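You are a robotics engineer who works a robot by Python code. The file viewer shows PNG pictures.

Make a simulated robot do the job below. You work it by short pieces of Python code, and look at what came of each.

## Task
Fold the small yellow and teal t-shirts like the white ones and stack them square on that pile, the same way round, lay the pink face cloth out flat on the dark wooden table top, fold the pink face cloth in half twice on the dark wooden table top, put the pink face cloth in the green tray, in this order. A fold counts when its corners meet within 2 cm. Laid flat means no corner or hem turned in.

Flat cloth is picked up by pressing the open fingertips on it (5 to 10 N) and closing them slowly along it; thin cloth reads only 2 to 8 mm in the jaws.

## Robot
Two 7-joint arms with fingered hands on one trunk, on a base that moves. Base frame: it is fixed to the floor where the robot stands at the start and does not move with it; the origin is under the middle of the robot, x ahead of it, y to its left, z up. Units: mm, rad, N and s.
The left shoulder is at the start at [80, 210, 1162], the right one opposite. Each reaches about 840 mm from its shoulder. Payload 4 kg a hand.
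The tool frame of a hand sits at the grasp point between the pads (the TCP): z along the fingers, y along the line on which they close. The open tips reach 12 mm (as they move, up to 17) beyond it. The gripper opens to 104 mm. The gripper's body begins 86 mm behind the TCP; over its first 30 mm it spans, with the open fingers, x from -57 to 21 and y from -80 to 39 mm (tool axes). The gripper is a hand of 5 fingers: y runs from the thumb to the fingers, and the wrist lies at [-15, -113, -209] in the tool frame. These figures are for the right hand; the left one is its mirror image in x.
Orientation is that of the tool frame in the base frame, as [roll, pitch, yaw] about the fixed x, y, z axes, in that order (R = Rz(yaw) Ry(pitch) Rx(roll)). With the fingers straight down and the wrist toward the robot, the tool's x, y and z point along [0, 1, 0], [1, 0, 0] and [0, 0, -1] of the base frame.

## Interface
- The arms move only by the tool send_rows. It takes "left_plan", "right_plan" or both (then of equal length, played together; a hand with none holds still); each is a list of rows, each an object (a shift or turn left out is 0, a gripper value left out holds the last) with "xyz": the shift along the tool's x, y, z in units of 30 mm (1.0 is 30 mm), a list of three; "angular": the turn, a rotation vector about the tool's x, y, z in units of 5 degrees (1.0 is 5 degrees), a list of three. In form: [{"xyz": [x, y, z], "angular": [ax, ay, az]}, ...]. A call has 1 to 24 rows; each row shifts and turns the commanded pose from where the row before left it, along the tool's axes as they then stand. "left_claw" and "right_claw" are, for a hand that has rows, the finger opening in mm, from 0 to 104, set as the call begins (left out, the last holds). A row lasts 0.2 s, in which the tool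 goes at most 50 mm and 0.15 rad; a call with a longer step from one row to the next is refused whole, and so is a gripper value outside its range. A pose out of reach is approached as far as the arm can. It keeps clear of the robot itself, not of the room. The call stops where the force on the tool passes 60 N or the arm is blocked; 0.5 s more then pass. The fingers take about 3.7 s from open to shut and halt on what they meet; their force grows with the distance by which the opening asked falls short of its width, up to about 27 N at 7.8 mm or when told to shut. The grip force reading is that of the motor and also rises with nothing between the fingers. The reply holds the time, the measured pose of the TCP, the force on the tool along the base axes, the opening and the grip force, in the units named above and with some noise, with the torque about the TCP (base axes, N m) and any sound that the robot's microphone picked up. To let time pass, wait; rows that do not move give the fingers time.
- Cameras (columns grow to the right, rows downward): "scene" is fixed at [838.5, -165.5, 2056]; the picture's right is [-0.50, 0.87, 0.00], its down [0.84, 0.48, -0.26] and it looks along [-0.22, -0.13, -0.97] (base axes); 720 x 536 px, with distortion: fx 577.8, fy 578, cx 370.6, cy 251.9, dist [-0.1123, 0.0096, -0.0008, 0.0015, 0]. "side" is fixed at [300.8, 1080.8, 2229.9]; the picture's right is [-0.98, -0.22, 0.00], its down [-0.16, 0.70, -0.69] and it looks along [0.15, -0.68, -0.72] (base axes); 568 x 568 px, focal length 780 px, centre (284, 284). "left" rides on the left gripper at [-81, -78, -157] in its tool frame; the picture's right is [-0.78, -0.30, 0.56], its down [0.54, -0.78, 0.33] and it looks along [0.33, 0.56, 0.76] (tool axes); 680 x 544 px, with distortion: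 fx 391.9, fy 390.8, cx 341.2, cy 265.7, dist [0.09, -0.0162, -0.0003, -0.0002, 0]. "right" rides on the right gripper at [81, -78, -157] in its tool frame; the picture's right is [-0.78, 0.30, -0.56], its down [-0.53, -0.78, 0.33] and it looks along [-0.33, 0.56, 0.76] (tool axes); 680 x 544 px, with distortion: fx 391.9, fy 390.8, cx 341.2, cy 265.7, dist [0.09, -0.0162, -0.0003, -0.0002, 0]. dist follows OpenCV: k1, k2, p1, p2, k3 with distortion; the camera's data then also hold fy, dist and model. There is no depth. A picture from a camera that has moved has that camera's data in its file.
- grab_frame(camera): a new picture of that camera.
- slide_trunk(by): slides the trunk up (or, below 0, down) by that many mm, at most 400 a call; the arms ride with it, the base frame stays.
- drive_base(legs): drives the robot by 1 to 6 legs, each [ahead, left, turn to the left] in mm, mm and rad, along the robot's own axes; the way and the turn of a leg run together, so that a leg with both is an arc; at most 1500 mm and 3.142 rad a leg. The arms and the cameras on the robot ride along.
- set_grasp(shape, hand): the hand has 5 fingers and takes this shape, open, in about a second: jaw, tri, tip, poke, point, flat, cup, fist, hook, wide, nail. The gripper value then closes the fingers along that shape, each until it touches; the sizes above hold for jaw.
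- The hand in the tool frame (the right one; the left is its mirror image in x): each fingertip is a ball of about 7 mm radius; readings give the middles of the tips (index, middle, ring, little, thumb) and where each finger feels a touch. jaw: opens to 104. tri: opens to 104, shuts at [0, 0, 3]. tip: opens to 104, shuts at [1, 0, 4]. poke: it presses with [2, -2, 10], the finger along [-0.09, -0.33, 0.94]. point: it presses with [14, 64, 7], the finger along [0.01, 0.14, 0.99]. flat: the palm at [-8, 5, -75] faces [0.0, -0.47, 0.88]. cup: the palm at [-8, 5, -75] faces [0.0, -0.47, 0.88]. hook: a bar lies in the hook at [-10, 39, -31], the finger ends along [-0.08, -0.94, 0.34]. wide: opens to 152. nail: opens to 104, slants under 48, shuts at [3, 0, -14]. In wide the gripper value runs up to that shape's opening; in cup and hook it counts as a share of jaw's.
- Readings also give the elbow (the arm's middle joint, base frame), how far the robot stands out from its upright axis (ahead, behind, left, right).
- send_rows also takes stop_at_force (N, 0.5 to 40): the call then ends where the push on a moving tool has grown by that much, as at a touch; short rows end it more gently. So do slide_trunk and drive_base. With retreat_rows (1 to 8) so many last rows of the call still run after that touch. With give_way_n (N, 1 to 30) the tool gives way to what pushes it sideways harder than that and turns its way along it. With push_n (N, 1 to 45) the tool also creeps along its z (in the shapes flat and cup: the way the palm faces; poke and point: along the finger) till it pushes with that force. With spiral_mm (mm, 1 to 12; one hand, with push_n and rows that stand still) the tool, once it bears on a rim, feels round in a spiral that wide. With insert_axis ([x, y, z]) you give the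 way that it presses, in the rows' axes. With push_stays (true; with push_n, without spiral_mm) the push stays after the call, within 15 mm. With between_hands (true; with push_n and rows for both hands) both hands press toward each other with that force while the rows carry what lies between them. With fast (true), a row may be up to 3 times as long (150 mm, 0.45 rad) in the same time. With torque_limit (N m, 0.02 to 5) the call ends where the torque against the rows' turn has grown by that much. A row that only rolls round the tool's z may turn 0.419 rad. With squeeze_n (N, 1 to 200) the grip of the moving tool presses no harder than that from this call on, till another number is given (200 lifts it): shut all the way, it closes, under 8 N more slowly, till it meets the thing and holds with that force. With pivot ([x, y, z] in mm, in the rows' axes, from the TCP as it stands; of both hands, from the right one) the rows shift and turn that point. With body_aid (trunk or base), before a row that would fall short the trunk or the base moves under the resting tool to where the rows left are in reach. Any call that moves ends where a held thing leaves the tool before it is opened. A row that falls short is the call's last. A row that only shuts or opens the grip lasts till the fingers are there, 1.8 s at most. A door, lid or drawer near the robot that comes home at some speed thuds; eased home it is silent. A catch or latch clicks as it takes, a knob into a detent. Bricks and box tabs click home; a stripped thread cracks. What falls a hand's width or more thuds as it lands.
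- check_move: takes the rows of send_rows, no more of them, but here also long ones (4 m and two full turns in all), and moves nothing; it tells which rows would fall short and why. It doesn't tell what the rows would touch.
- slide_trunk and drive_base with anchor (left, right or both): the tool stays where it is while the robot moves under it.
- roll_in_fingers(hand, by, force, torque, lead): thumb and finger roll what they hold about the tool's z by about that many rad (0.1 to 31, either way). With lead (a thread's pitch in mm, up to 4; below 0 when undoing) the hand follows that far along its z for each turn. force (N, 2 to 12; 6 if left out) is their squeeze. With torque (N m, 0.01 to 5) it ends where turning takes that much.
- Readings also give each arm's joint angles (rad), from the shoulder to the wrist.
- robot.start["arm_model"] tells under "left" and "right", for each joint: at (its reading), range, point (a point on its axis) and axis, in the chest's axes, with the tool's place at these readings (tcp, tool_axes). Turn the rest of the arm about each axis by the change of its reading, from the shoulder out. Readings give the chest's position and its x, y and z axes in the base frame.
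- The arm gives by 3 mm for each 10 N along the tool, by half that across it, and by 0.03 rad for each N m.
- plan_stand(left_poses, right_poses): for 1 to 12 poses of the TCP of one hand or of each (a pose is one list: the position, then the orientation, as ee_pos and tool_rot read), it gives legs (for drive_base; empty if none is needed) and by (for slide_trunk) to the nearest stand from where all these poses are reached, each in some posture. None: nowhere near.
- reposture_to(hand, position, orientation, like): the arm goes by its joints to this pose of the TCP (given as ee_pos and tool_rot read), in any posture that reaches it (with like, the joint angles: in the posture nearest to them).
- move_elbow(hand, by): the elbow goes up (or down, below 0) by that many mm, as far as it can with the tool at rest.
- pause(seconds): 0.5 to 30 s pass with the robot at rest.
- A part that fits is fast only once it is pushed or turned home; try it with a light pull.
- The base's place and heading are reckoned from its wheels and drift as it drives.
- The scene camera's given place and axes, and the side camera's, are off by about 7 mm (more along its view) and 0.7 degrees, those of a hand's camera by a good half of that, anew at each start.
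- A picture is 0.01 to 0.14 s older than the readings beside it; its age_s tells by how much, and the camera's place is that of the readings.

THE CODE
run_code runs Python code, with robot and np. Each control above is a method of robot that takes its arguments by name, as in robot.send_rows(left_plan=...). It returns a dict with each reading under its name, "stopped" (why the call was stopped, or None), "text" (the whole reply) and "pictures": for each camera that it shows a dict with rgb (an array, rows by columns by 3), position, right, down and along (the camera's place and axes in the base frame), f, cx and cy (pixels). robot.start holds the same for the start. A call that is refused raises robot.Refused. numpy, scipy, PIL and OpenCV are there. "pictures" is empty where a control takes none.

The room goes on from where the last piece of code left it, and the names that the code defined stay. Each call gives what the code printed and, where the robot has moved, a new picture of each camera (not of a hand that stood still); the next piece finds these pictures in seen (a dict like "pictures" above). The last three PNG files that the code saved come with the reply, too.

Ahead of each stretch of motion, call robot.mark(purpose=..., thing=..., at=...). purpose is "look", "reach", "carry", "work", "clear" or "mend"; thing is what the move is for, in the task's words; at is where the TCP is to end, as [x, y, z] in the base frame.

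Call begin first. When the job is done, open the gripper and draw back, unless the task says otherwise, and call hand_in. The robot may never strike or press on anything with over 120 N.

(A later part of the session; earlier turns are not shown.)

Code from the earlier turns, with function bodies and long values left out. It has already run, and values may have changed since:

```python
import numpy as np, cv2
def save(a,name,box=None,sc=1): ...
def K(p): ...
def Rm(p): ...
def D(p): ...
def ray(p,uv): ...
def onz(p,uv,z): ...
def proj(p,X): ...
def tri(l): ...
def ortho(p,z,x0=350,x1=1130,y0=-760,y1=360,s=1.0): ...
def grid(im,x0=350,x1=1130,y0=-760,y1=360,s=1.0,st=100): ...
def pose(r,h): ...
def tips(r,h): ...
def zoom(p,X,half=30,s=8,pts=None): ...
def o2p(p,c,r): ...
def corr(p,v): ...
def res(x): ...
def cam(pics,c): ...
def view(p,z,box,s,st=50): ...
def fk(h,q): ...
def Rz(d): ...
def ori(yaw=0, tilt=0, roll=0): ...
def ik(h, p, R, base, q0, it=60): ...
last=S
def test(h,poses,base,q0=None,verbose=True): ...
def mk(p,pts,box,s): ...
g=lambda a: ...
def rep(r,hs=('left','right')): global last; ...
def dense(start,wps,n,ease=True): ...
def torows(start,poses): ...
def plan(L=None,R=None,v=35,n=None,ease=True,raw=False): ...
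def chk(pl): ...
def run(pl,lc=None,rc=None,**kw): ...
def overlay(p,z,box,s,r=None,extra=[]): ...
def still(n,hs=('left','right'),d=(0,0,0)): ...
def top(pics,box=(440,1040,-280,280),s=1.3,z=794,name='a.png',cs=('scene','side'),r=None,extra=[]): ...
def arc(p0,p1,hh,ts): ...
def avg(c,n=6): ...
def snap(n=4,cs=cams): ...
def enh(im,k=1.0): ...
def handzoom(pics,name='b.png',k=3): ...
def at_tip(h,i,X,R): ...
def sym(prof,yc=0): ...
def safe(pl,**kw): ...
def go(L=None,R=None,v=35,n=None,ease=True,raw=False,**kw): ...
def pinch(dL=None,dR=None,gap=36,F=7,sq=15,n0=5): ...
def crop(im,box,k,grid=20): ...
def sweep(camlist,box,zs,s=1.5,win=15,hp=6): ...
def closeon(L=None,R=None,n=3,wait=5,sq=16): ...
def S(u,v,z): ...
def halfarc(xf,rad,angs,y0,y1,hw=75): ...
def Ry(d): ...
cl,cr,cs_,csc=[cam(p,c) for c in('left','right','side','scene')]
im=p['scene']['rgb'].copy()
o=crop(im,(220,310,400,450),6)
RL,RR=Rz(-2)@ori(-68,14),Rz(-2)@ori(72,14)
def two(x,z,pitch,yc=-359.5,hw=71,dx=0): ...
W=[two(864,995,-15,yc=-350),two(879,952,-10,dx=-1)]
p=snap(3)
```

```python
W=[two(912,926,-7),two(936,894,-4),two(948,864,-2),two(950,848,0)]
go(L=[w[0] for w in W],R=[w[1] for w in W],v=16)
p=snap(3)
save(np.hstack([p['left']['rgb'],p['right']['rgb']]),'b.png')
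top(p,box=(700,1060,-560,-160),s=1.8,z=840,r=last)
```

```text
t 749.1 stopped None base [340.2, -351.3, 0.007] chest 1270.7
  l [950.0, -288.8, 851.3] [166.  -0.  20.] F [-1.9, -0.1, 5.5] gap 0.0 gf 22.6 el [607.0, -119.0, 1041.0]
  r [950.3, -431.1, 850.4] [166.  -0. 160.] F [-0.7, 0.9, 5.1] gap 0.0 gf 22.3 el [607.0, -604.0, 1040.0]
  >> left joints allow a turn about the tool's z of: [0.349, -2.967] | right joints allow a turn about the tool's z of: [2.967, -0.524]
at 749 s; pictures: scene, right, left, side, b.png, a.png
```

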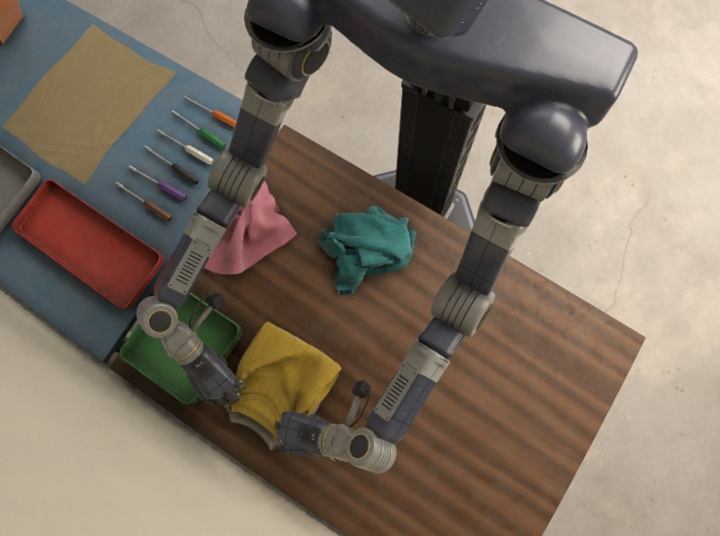

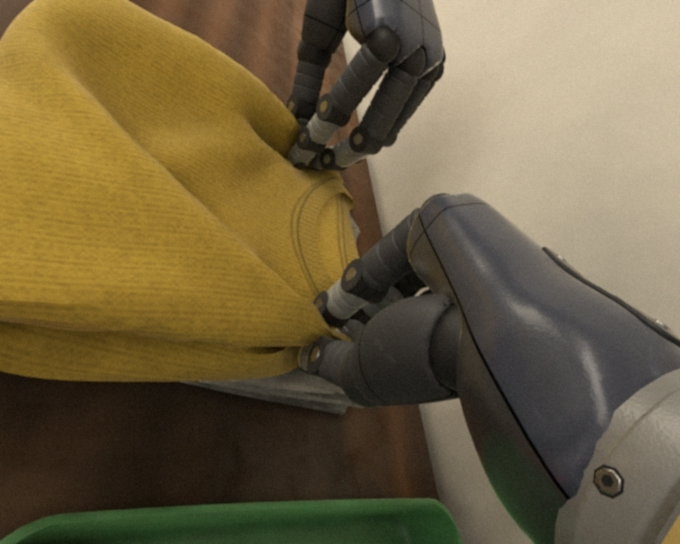

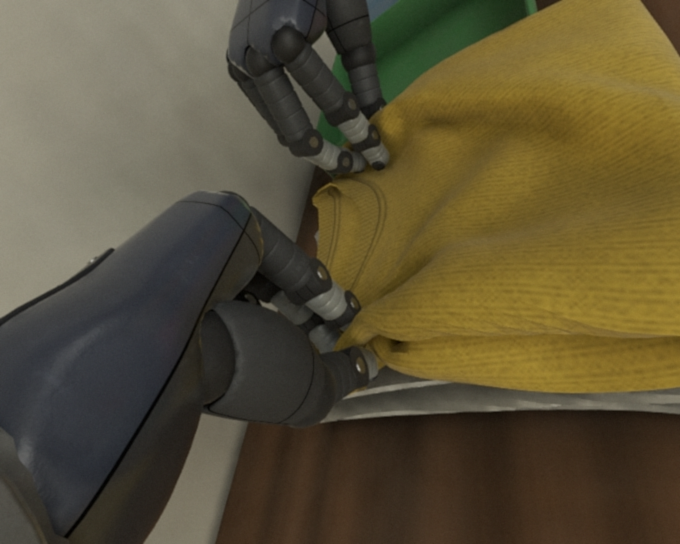

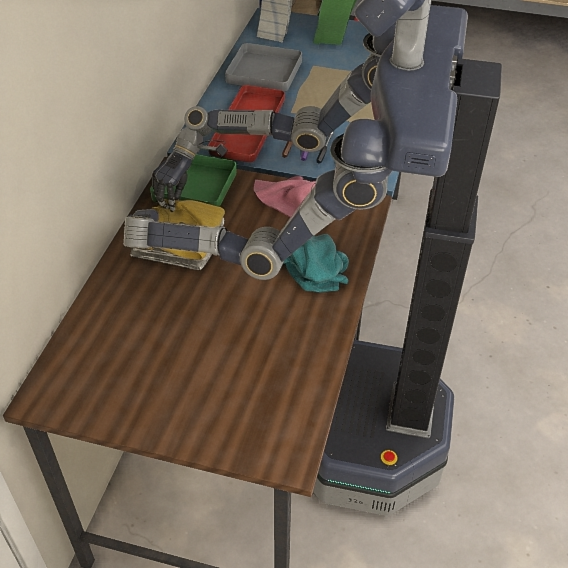

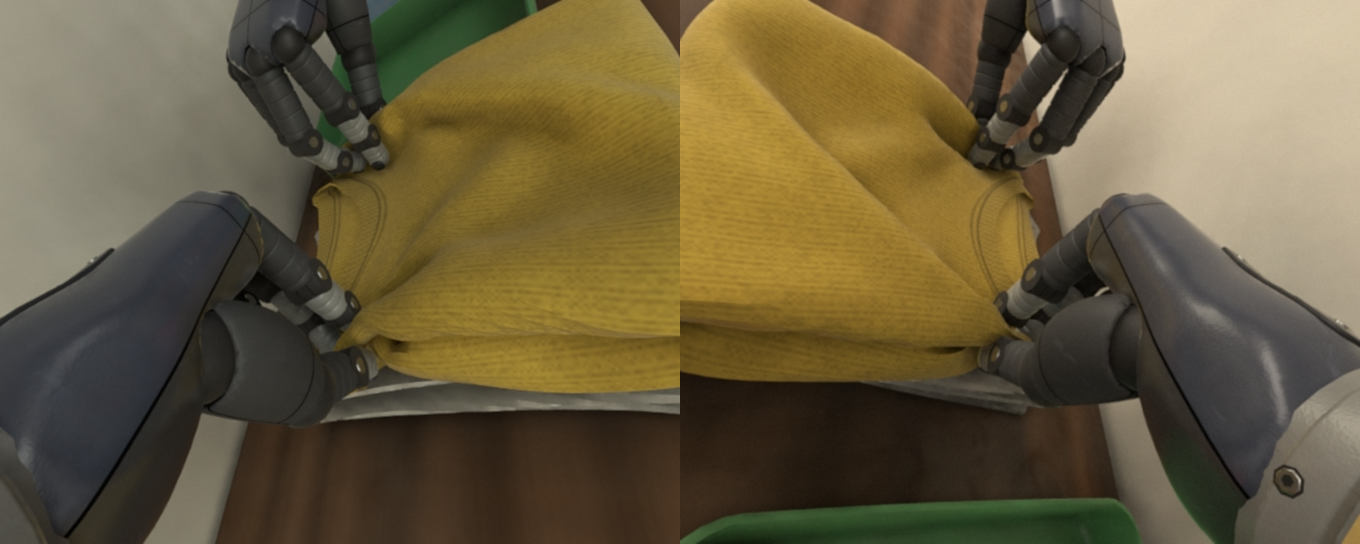

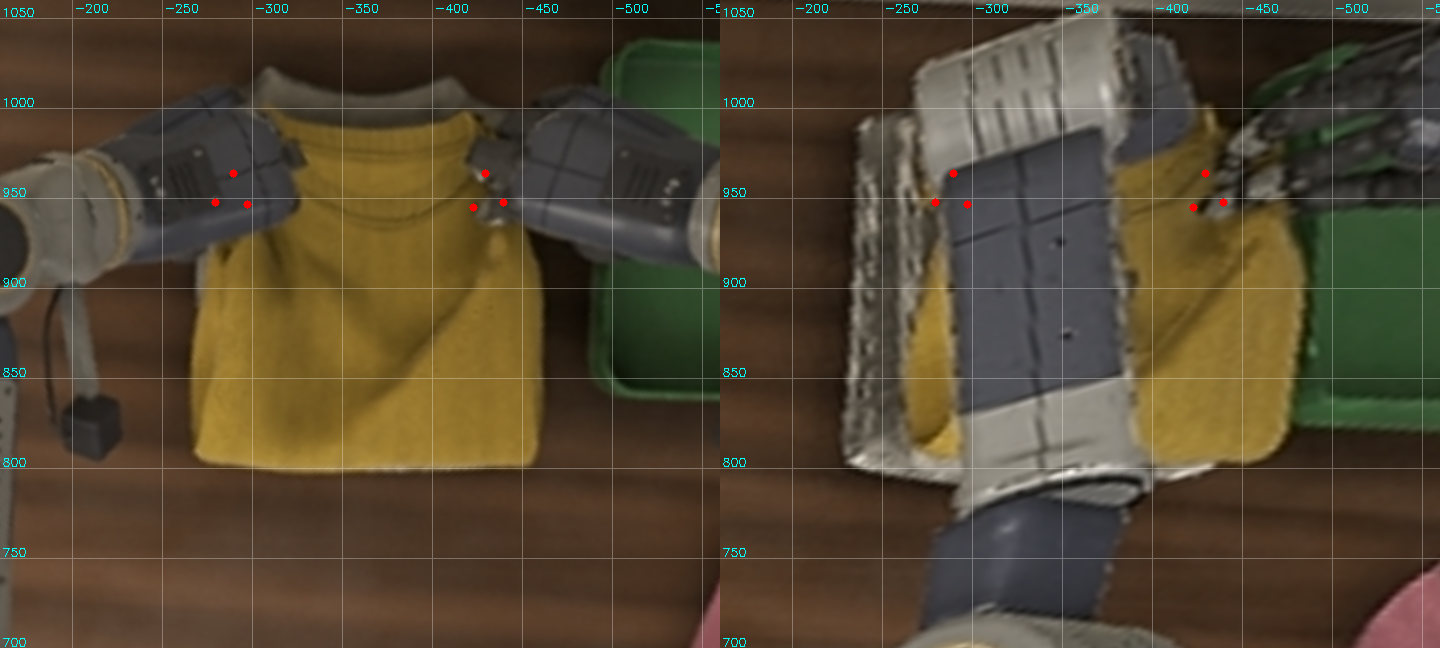

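```python
robot.mark(purpose='clear',thing='yellow t-shirt',at=[900,-240,930])
W=[two(954,855,0,hw=75),two(952,857,0,hw=88)]
pl=plan(L=[w[0] for w in W],R=[w[1] for w in W],n=8,ease=False)
for k in pl: pl[k]+=[{'xyz':[0,0,0]}]*1
run(pl,lc=42,rc=42)
W=[two(950,866,0,hw=102),two(940,900,0,hw=118),two(900,935,0,hw=130)]
go(L=[w[0] for w in W],R=[w[1] for w in W],v=22)
p=snap(4)
save(np.hstack([p['left']['rgb'],p['right']['rgb']]),'b.png')
top(p,box=(700,1060,-560,-160),s=1.8,z=845,r=last)
```

```text
t 751.0 stopped None base [340.2, -351.2, 0.007] chest 1270.5
  l [952.2, -271.2, 853.0] [166.   0.  20.] F [0.1, -1.1, -0.3] gap 43.2 gf 0.0 el [609.0, -113.0, 1043.0]
  r [952.2, -447.0, 854.4] [166.  -0. 160.] F [0.3, 1.6, -1.2] gap 42.9 gf 0.2 el [608.0, -610.0, 1041.0]
  >> left joints allow a turn about the tool's z of: [0.349, -2.967] | right joints allow a turn about the tool's z of: [3.142, -0.524]
t 752.9 stopped None base [340.2, -351.2, 0.007] chest 1270.2
  l [899.3, -229.4, 934.9] [166.   0.  20.] F [0.9, 0.4, -1.7] gap 43.2 gf 0.1 el [571.0, -93.0, 1018.0]
  r [899.8, -489.8, 934.7] [166.   0. 160.] F [1.0, 0.3, -0.9] gap 42.9 gf 0.1 el [570.0, -635.0, 1021.0]
  >> left joints allow a turn about the tool's z of: [1.745, -4.189] | right joints allow a turn about the tool's z of: [4.363, -1.92]
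at 753 s; pictures: scene, right, left, side, b.png, a.png
```

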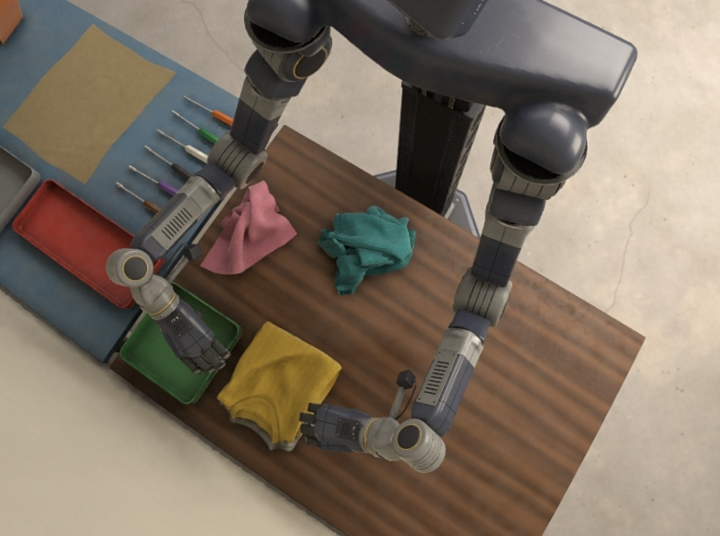

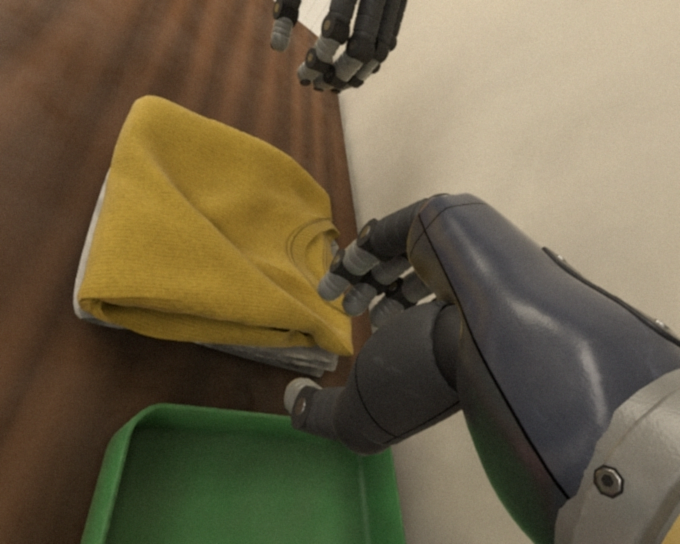

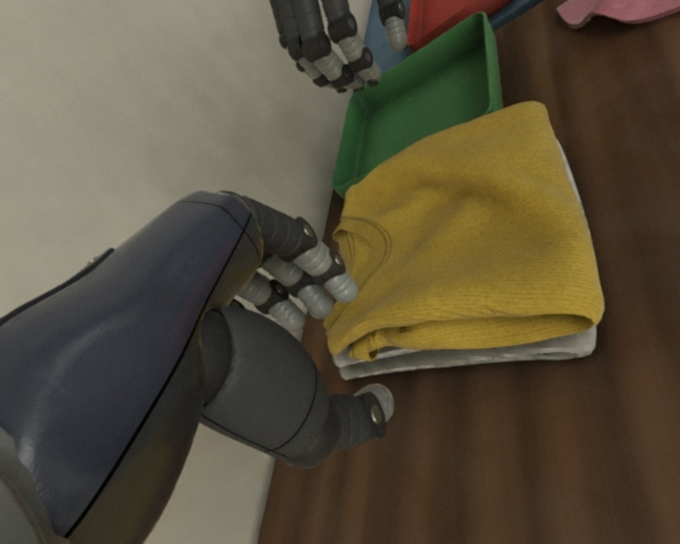

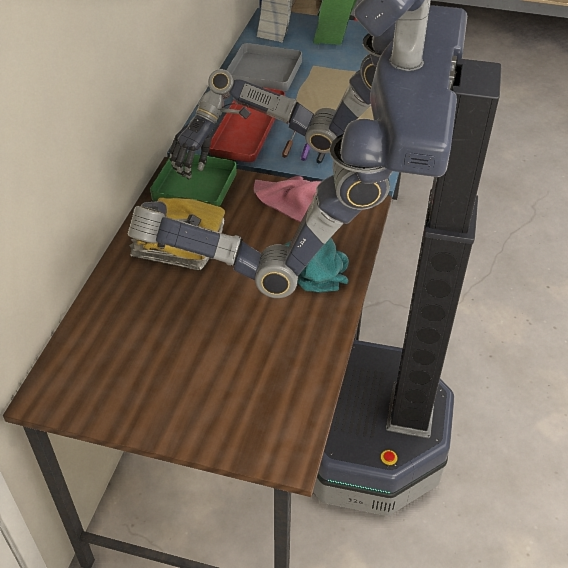

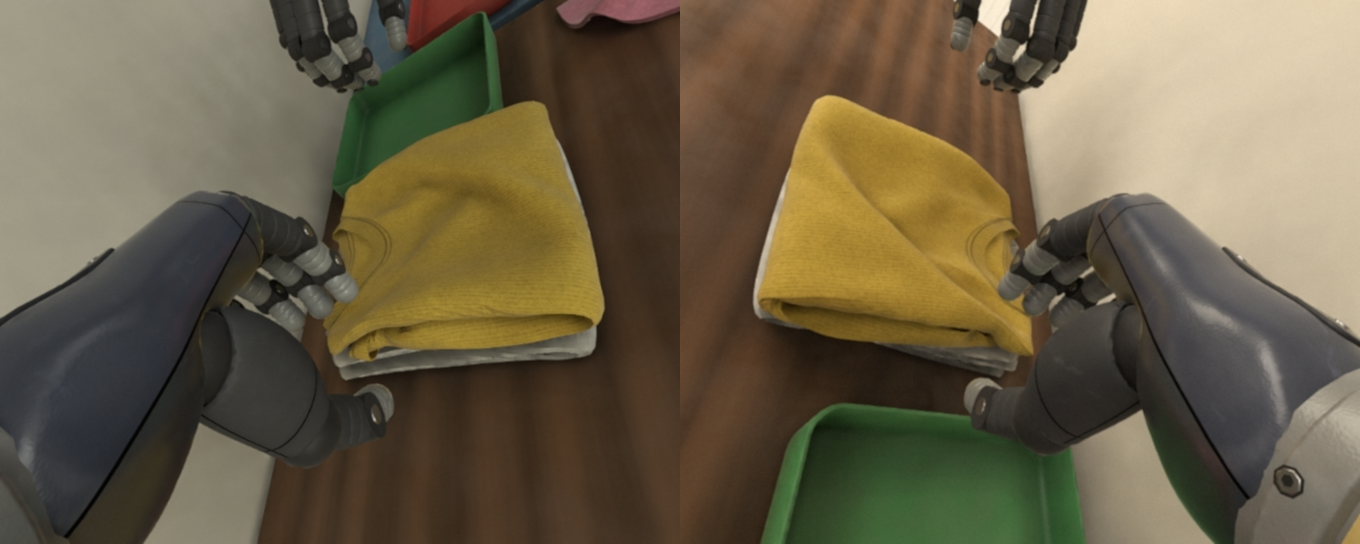

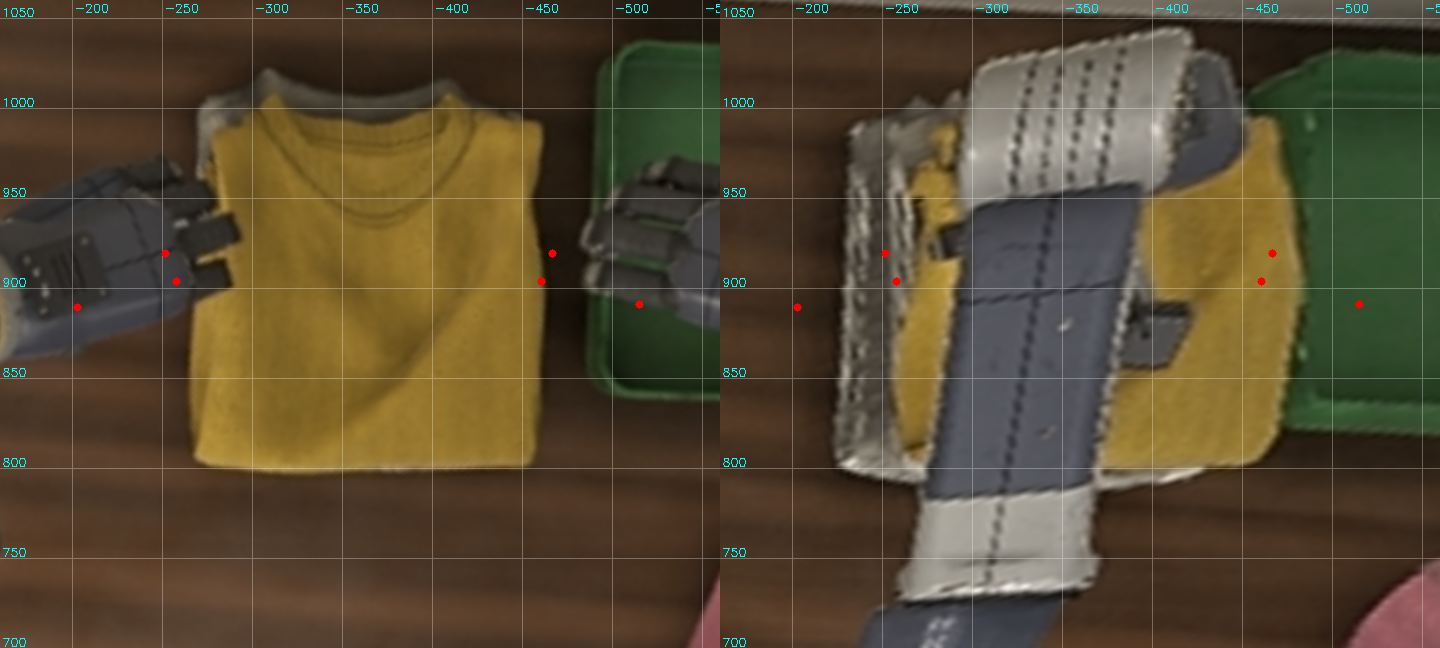

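```python
p=snap(10,cs=('scene','side'))
def enh(a,g=0.6,gain=1.5):
    a=a.astype(np.float32)/255; b=cv2.GaussianBlur(a,(0,0),6); a=np.clip(a+1.0*(a-b),0,1); return (np.clip(a*gain,0,1)**g*255).astype(np.uint8)
save(enh(overlay(cam(p,'scene'),815,(410,700,-500,-220),3.4,None,[]),0.9,1.5),'a.png')
save(enh(crop(p['side']['rgb'],(255,215,365,305),9),0.9,1.4),'b.png')
```

```text
at 753 s; pictures: a.png, b.png
```

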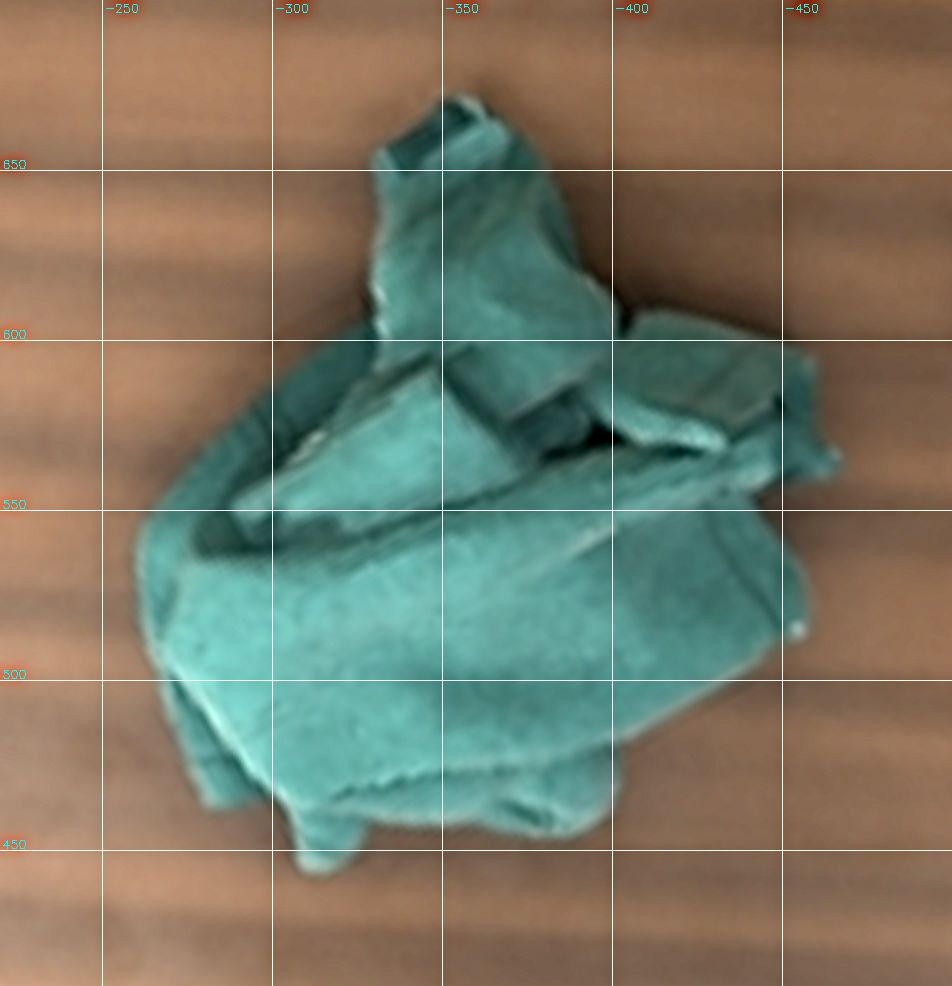

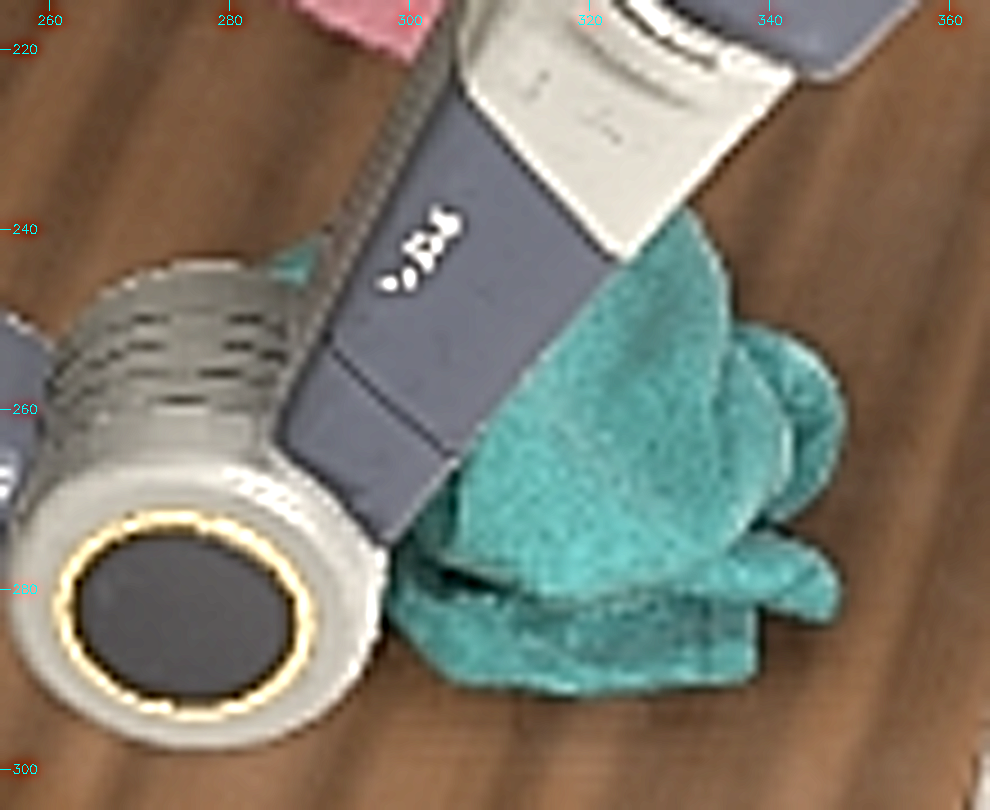

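```python
robot.mark(purpose='reach',thing='teal t-shirt',at=[600,-230,940])
rep(robot.drive_base(legs=[[-190,10,0]]))
p1=snap(4)
go(L=[([600,-232,945],ori(-60,6))],R=[([600,-492,945],ori(60,6))],v=35)
p=snap(4)
save(np.hstack([enh(p1['left']['rgb'],.9,1.3),enh(p1['right']['rgb'],.9,1.3)]),'a.png')
save(np.hstack([enh(p['left']['rgb'],.9,1.3),enh(p['right']['rgb'],.9,1.3)]),'b.png')
```

```text
t 755.0 stopped None base [145.2, -348.5, 0.012] chest 1270.2
  l [706.8, -221.8, 934.8] [166.   0.  20.] F [-0.5, 0.2, -0.5] gap 43.2 gf 0.0 el [378.0, -86.0, 1019.0]
  r [706.9, -482.1, 934.8] [166.   0. 160.] F [0.2, 0.7, -0.1] gap 42.9 gf 0.2 el [378.0, -627.0, 1021.0]
t 756.4 stopped None base [145.3, -348.5, 0.012] chest 1270.2
  l [600.9, -231.8, 945.3] [174.   0.  30.] F [0.7, -0.7, 0.0] gap 43.2 gf 0.0 el [291.0, -108.1, 979.0]
  r [601.0, -491.9, 945.0] [174.  -0. 150.] F [-1.2, -0.2, 1.6] gap 42.9 gf 0.0 el [291.0, -601.0, 980.0]
  >> left joints allow a turn about the tool's z of: [2.793, -2.094] | right joints allow a turn about the tool's z of: [2.094, -2.793]
at 756 s; pictures: scene, right, left, side, a.png, b.png
```

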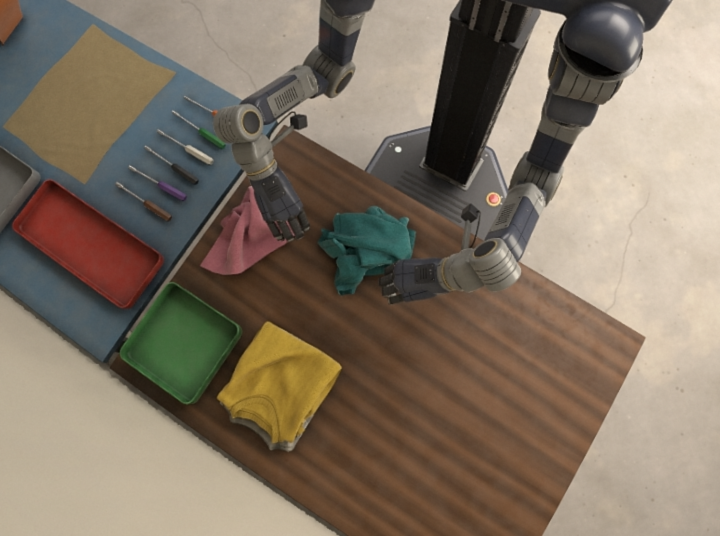

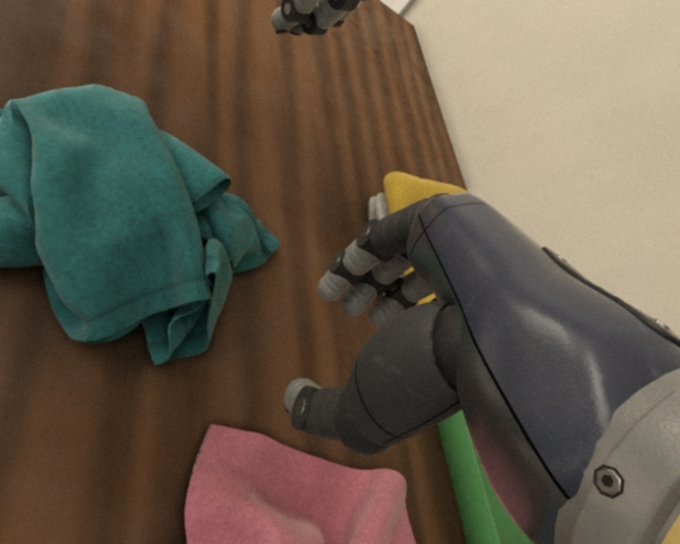

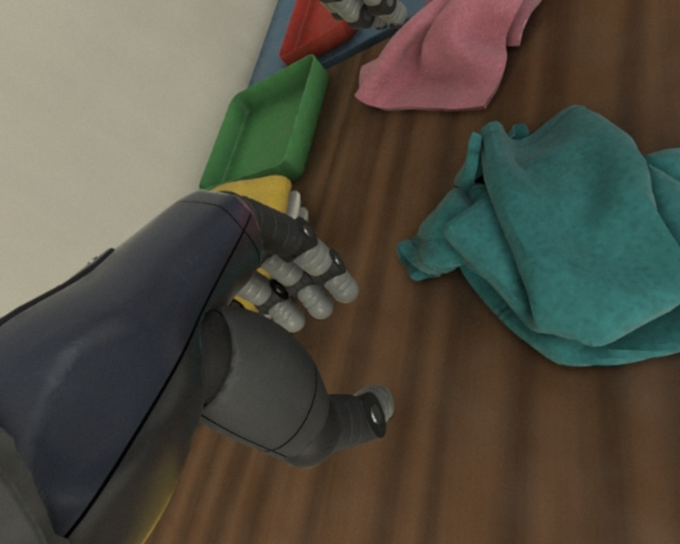

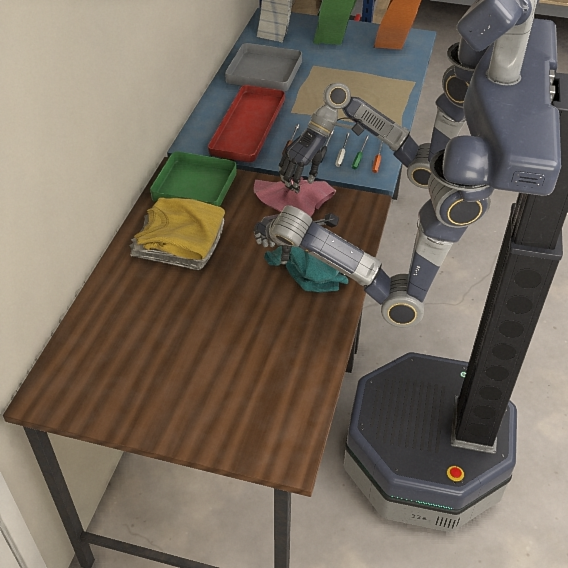

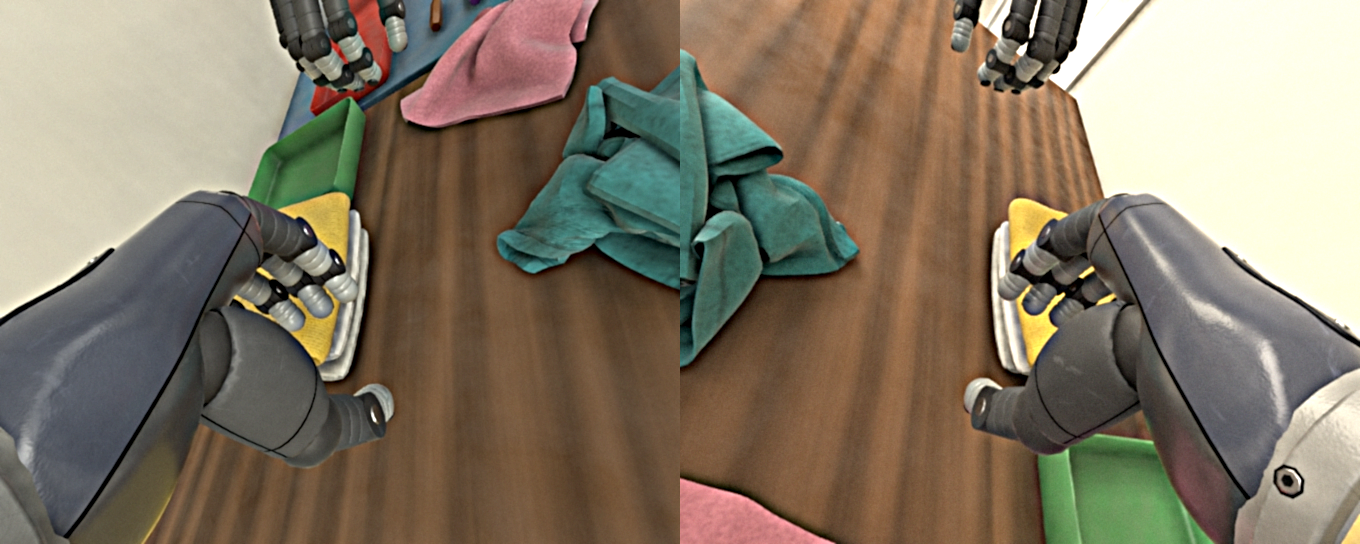

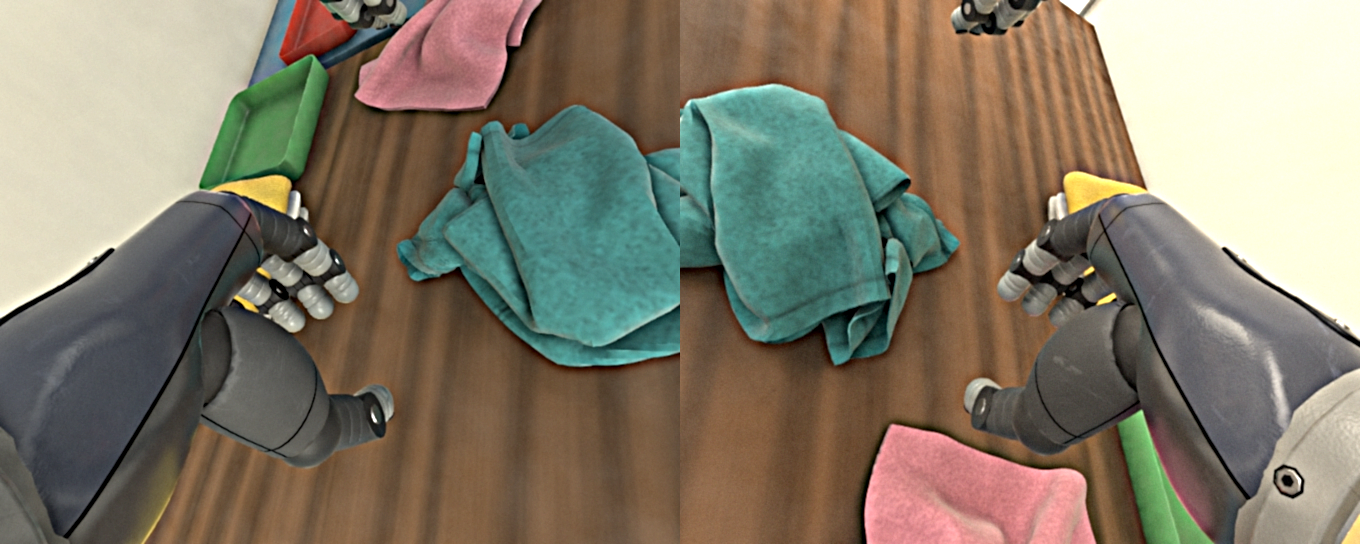

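```python
p=snap(10)
save(enh(crop(p['right']['rgb'],(0,70,300,380),3.4),.9,1.6),'a.png')
save(enh(crop(p['left']['rgb'],(380,90,680,380),3.4),.9,1.6),'b.png')
save(np.hstack([enh(crop(p1['left']['rgb'],(480,60,680,300),3.5),.9,1.6),enh(crop(p1['right']['rgb'],(0,90,200,330),3.5),.9,1.6)]),'c.png')
```

```text
at 756 s; pictures: a.png, b.png, c.png
```

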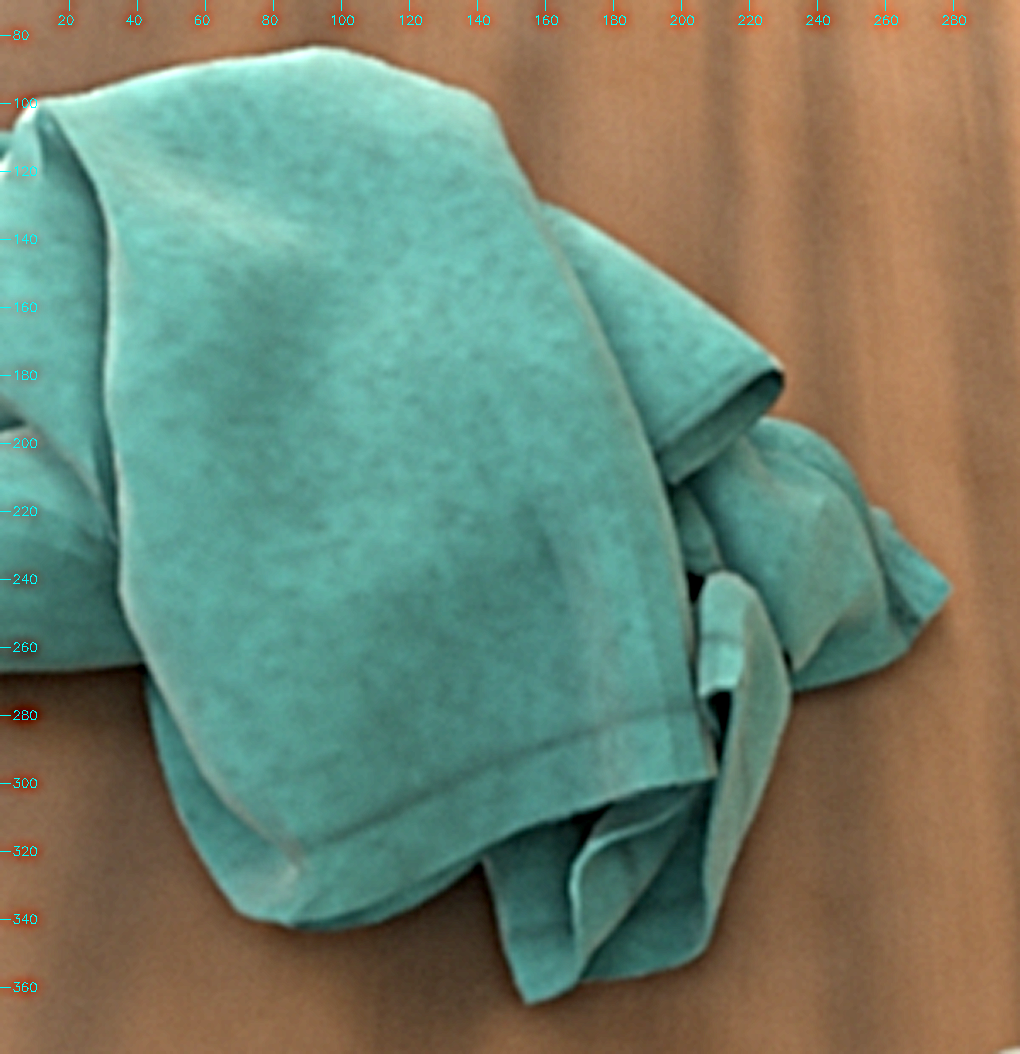

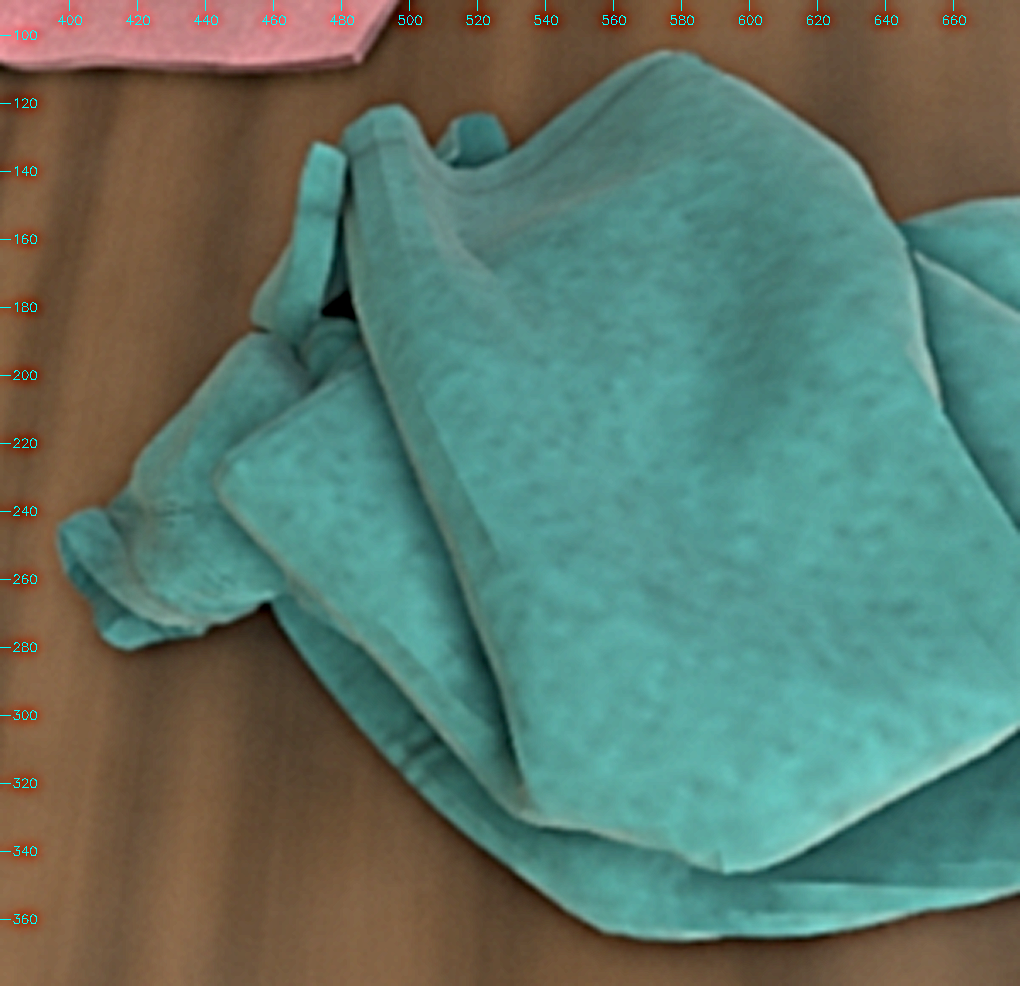

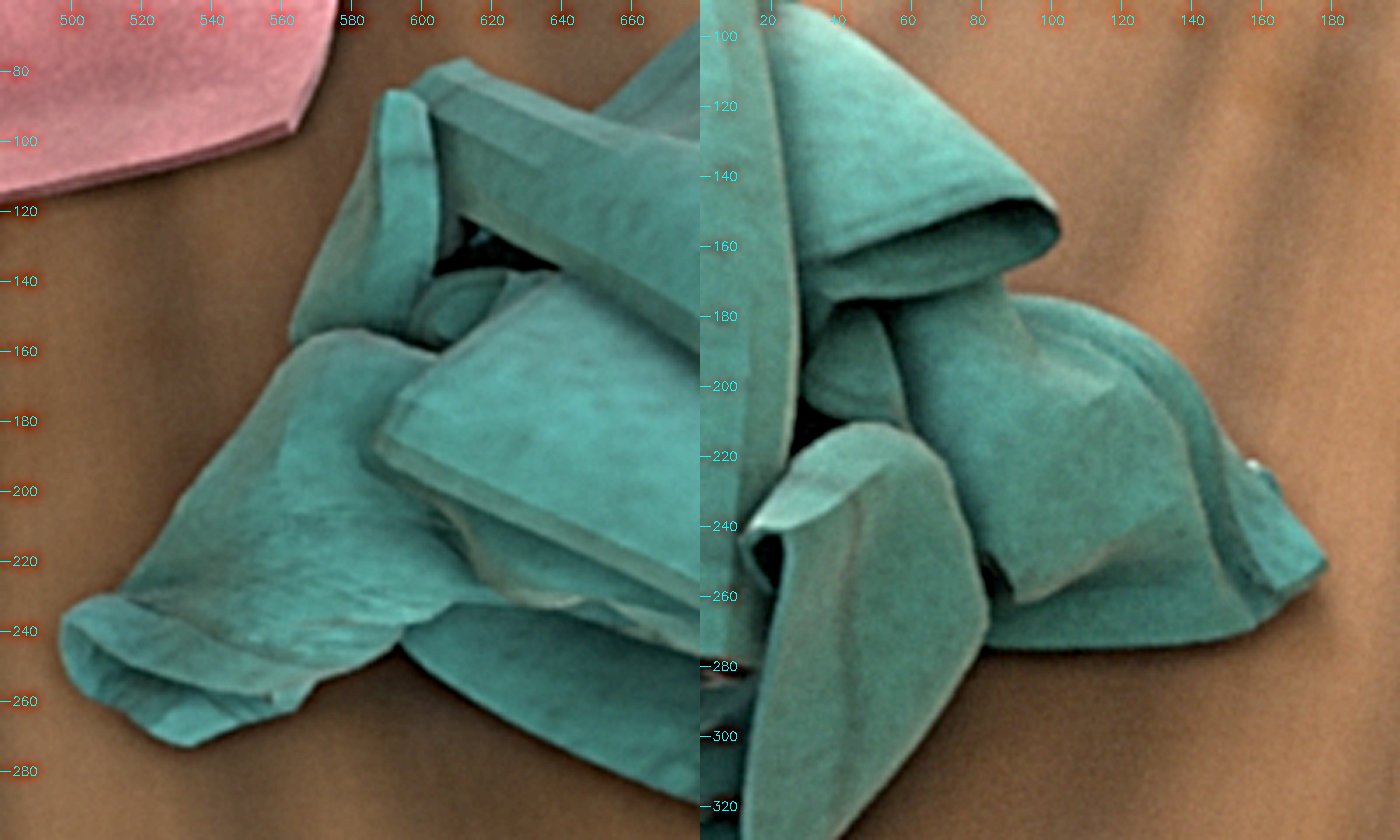

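```python
cl,cr,csc,cl1,cr1=cam(p,'left'),cam(p,'right'),cam(p,'scene'),cam(p1,'left'),cam(p1,'right')
print('A far corner',tri([(cl,(482,128)),(cr,(209,298)),(cl1,(597,84))]))
print('A band near',tri([(cl,(497,121)),(cr,(183,303)),(cl1,(612,77))]))
print('A stitch',tri([(cl,(483,134)),(cr,(206,280))]))
print('B tip a',tri([(cl,(472,132)),(cr,(216,273)),(cl1,(591,86))]))
print('B tip b',tri([(cl,(481,135)),(cr,(206,274)),(cl1,(600,88))]))
print('B stitch',tri([(cl,(473,151)),(cr,(212,257)),(cl1,(596,105))]))
print('hem near corner',tri([(cl,(577,105)),(cr,(86,333))]))
print('low tip',tri([(cl,(520,124)),(cr,(160,362))]))
print('S1 tip',tri([(cl,(444,229)),(cr,(230,181)),(cl1,(585,185))]))
print('fold',tri([(cl,(536,328)),(cr,(143,101))]))
Z,S=sweep([cl,cr,csc],(440,680,-480,-250),list(range(792,880,3)),s=1.5,win=13,hp=5)
im=enh(overlay(csc,825,(440,680,-480,-250),3,None,[]),.9,1.4)
zc=cv2.applyColorMap(np.clip((Z-790)*3.2,0,255).astype(np.uint8),cv2.COLORMAP_JET)[...,::-1]
save(np.hstack([im,cv2.resize(zc,(im.shape[1],im.shape[0]))]),'a.png')
save(np.hstack([enh(overlay(c,830,(490,630,-490,-350),5,None,[]),.9,1.5) for c in(cl,cr)]),'b.png')
```

```text
A far corner (array([ 581.3, -435. ,  847.8]), [0.7, 0.3, 0.7])
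A band near (array([ 569.6, -438.6,  844.8]), [1.8, 4.0, 2.3])
A stitch (array([ 578.7, -423.8,  851.9]), [0.2, 0.2])
B tip a (array([ 584. , -421.5,  859.3]), [0.8, 1.3, 0.6])
B tip b (array([ 579.2, -420.8,  854.6]), [0.2, 1.5, 1.3])
B stitch (array([ 584.3, -407.1,  854.2]), [0.7, 1.6, 1.1])
hem near corner (array([ 519.3, -450.9,  823. ]), [2.0, 2.0])
low tip (array([ 563.7, -466.7,  804.7]), [1.6, 1.6])
S1 tip (array([ 601.5, -339.7,  856.7]), [1.1, 1.4, 2.0])
fold (array([ 543.8, -270.3,  841.3]), [0.1, 0.1])
at 756 s; pictures: a.png, b.png
```

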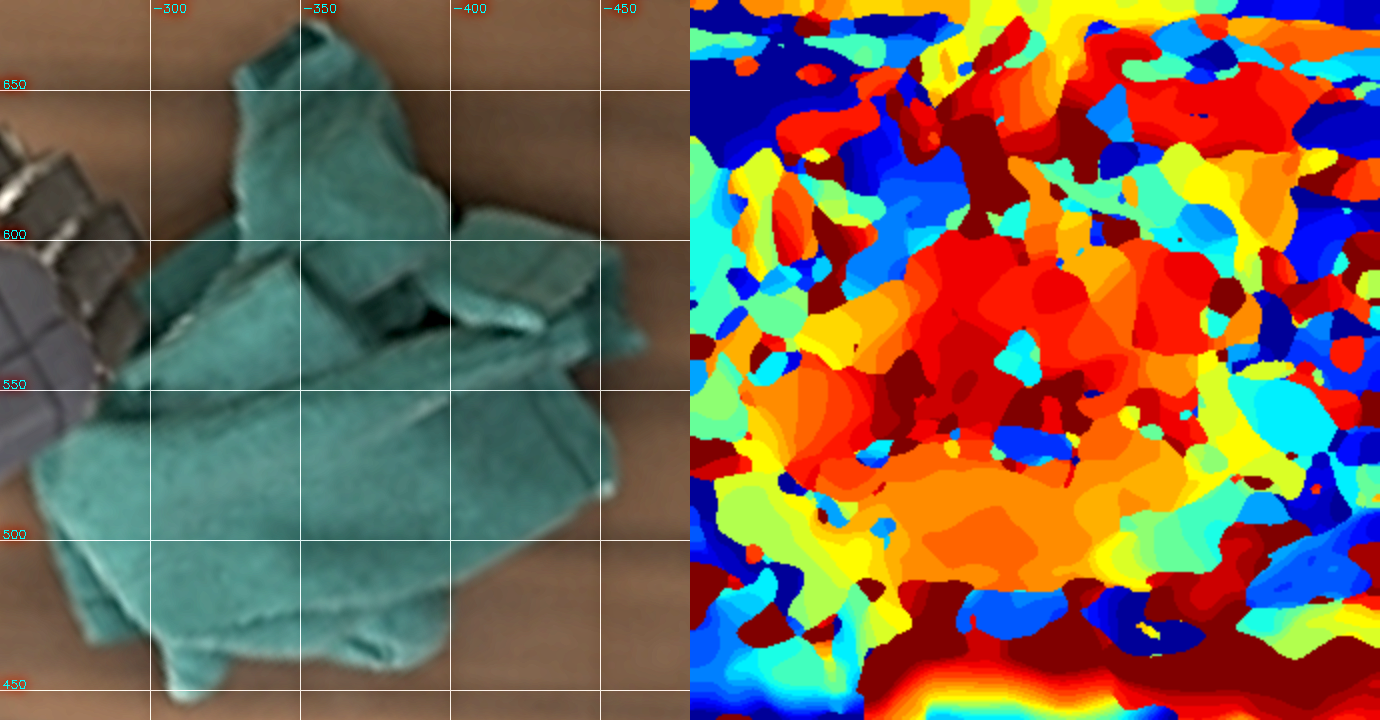

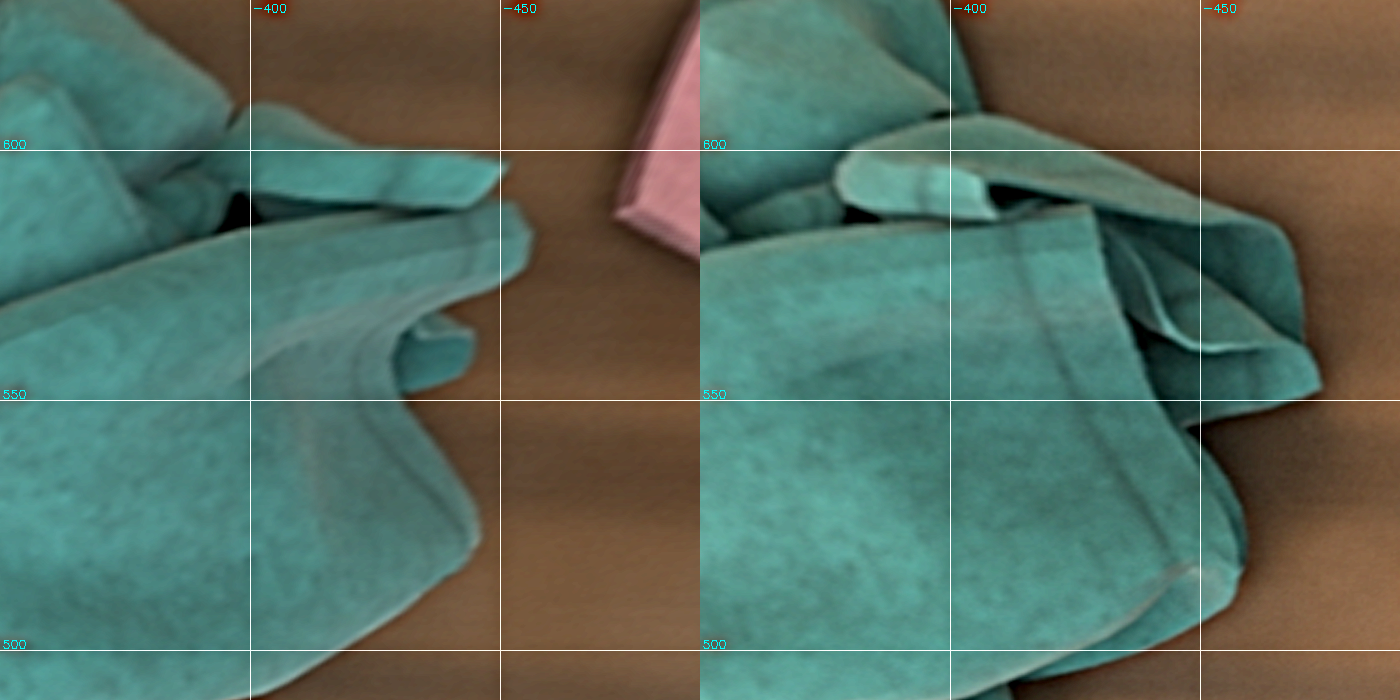

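```python
robot.mark(purpose='reach',thing='teal t-shirt',at=[512,-436,812])
go(R=[([540,-460,900],ori(42,12)),([511,-437,855],ori(34,14)),([511,-437,812],ori(34,14))],L=[([610,-170,975],ori(-62,14)),([620,-110,1010],ori(-65,25))],v=26,rc=36)
r=pinch(dR=2,gap=36,F=6,sq=20,n0=4)
p=snap(3)
save(np.hstack([enh(p['left']['rgb'],.9,1.3),enh(p['right']['rgb'],.9,1.3)]),'b.png')
```

```text
t 759.6 stopped None base [145.3, -348.5, 0.012] chest 1270.7
  l [619.1, -109.7, 1009.2] [155.   0.  25.] F [-1.8, -1.0, -0.7] gap 43.2 gf 0.1 el [329.0, -66.0, 999.0]
  r [510.7, -436.5, 812.1] [166.   0. 124.] F [-1.2, -0.4, -0.3] gap 35.4 gf 0.0 el [87.0, -495.0, 1011.0]
  >> left joints allow a turn about the tool's z of: [2.269, -2.269] | right joints allow a turn about the tool's z of: [0.0, -4.887]
t 760.8 stopped None base [145.3, -348.5, 0.012] chest 1270.8
  r [511.3, -436.4, 808.2] [166.   0. 124.] F [-0.5, -1.1, 5.4] gap 37.2 gf 0.1 el [89.0, -496.0, 1010.0]
  >> left_mean force: [-1.53, -0.7, -0.94] | right_mean force: [-0.87, -0.79, 3.33] | right_touch: [-, -, -, -, [4.6, -28.9, 11.7]] | right joints allow a turn about the tool's z of: [0.0, -4.887]
t 764.9 stopped None base [145.3, -348.5, 0.012] chest 1270.8
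  r [513.1, -434.4, 806.7] [166.   0. 124.] F [-3.0, 0.0, 6.3] gap 0.0 gf 19.7 el [90.0, -497.0, 1009.0]
  >> left_mean force: [-0.15, 0.74, -1.53] | right_mean force: [-3.07, 0.33, 6.04] | right joints allow a turn about the tool's z of: [0.0, -4.887]
right tips y [9.2, 5.5, 0.0, 1.5, -4.2]
at 765 s; pictures: scene, right, left, side, b.png
```

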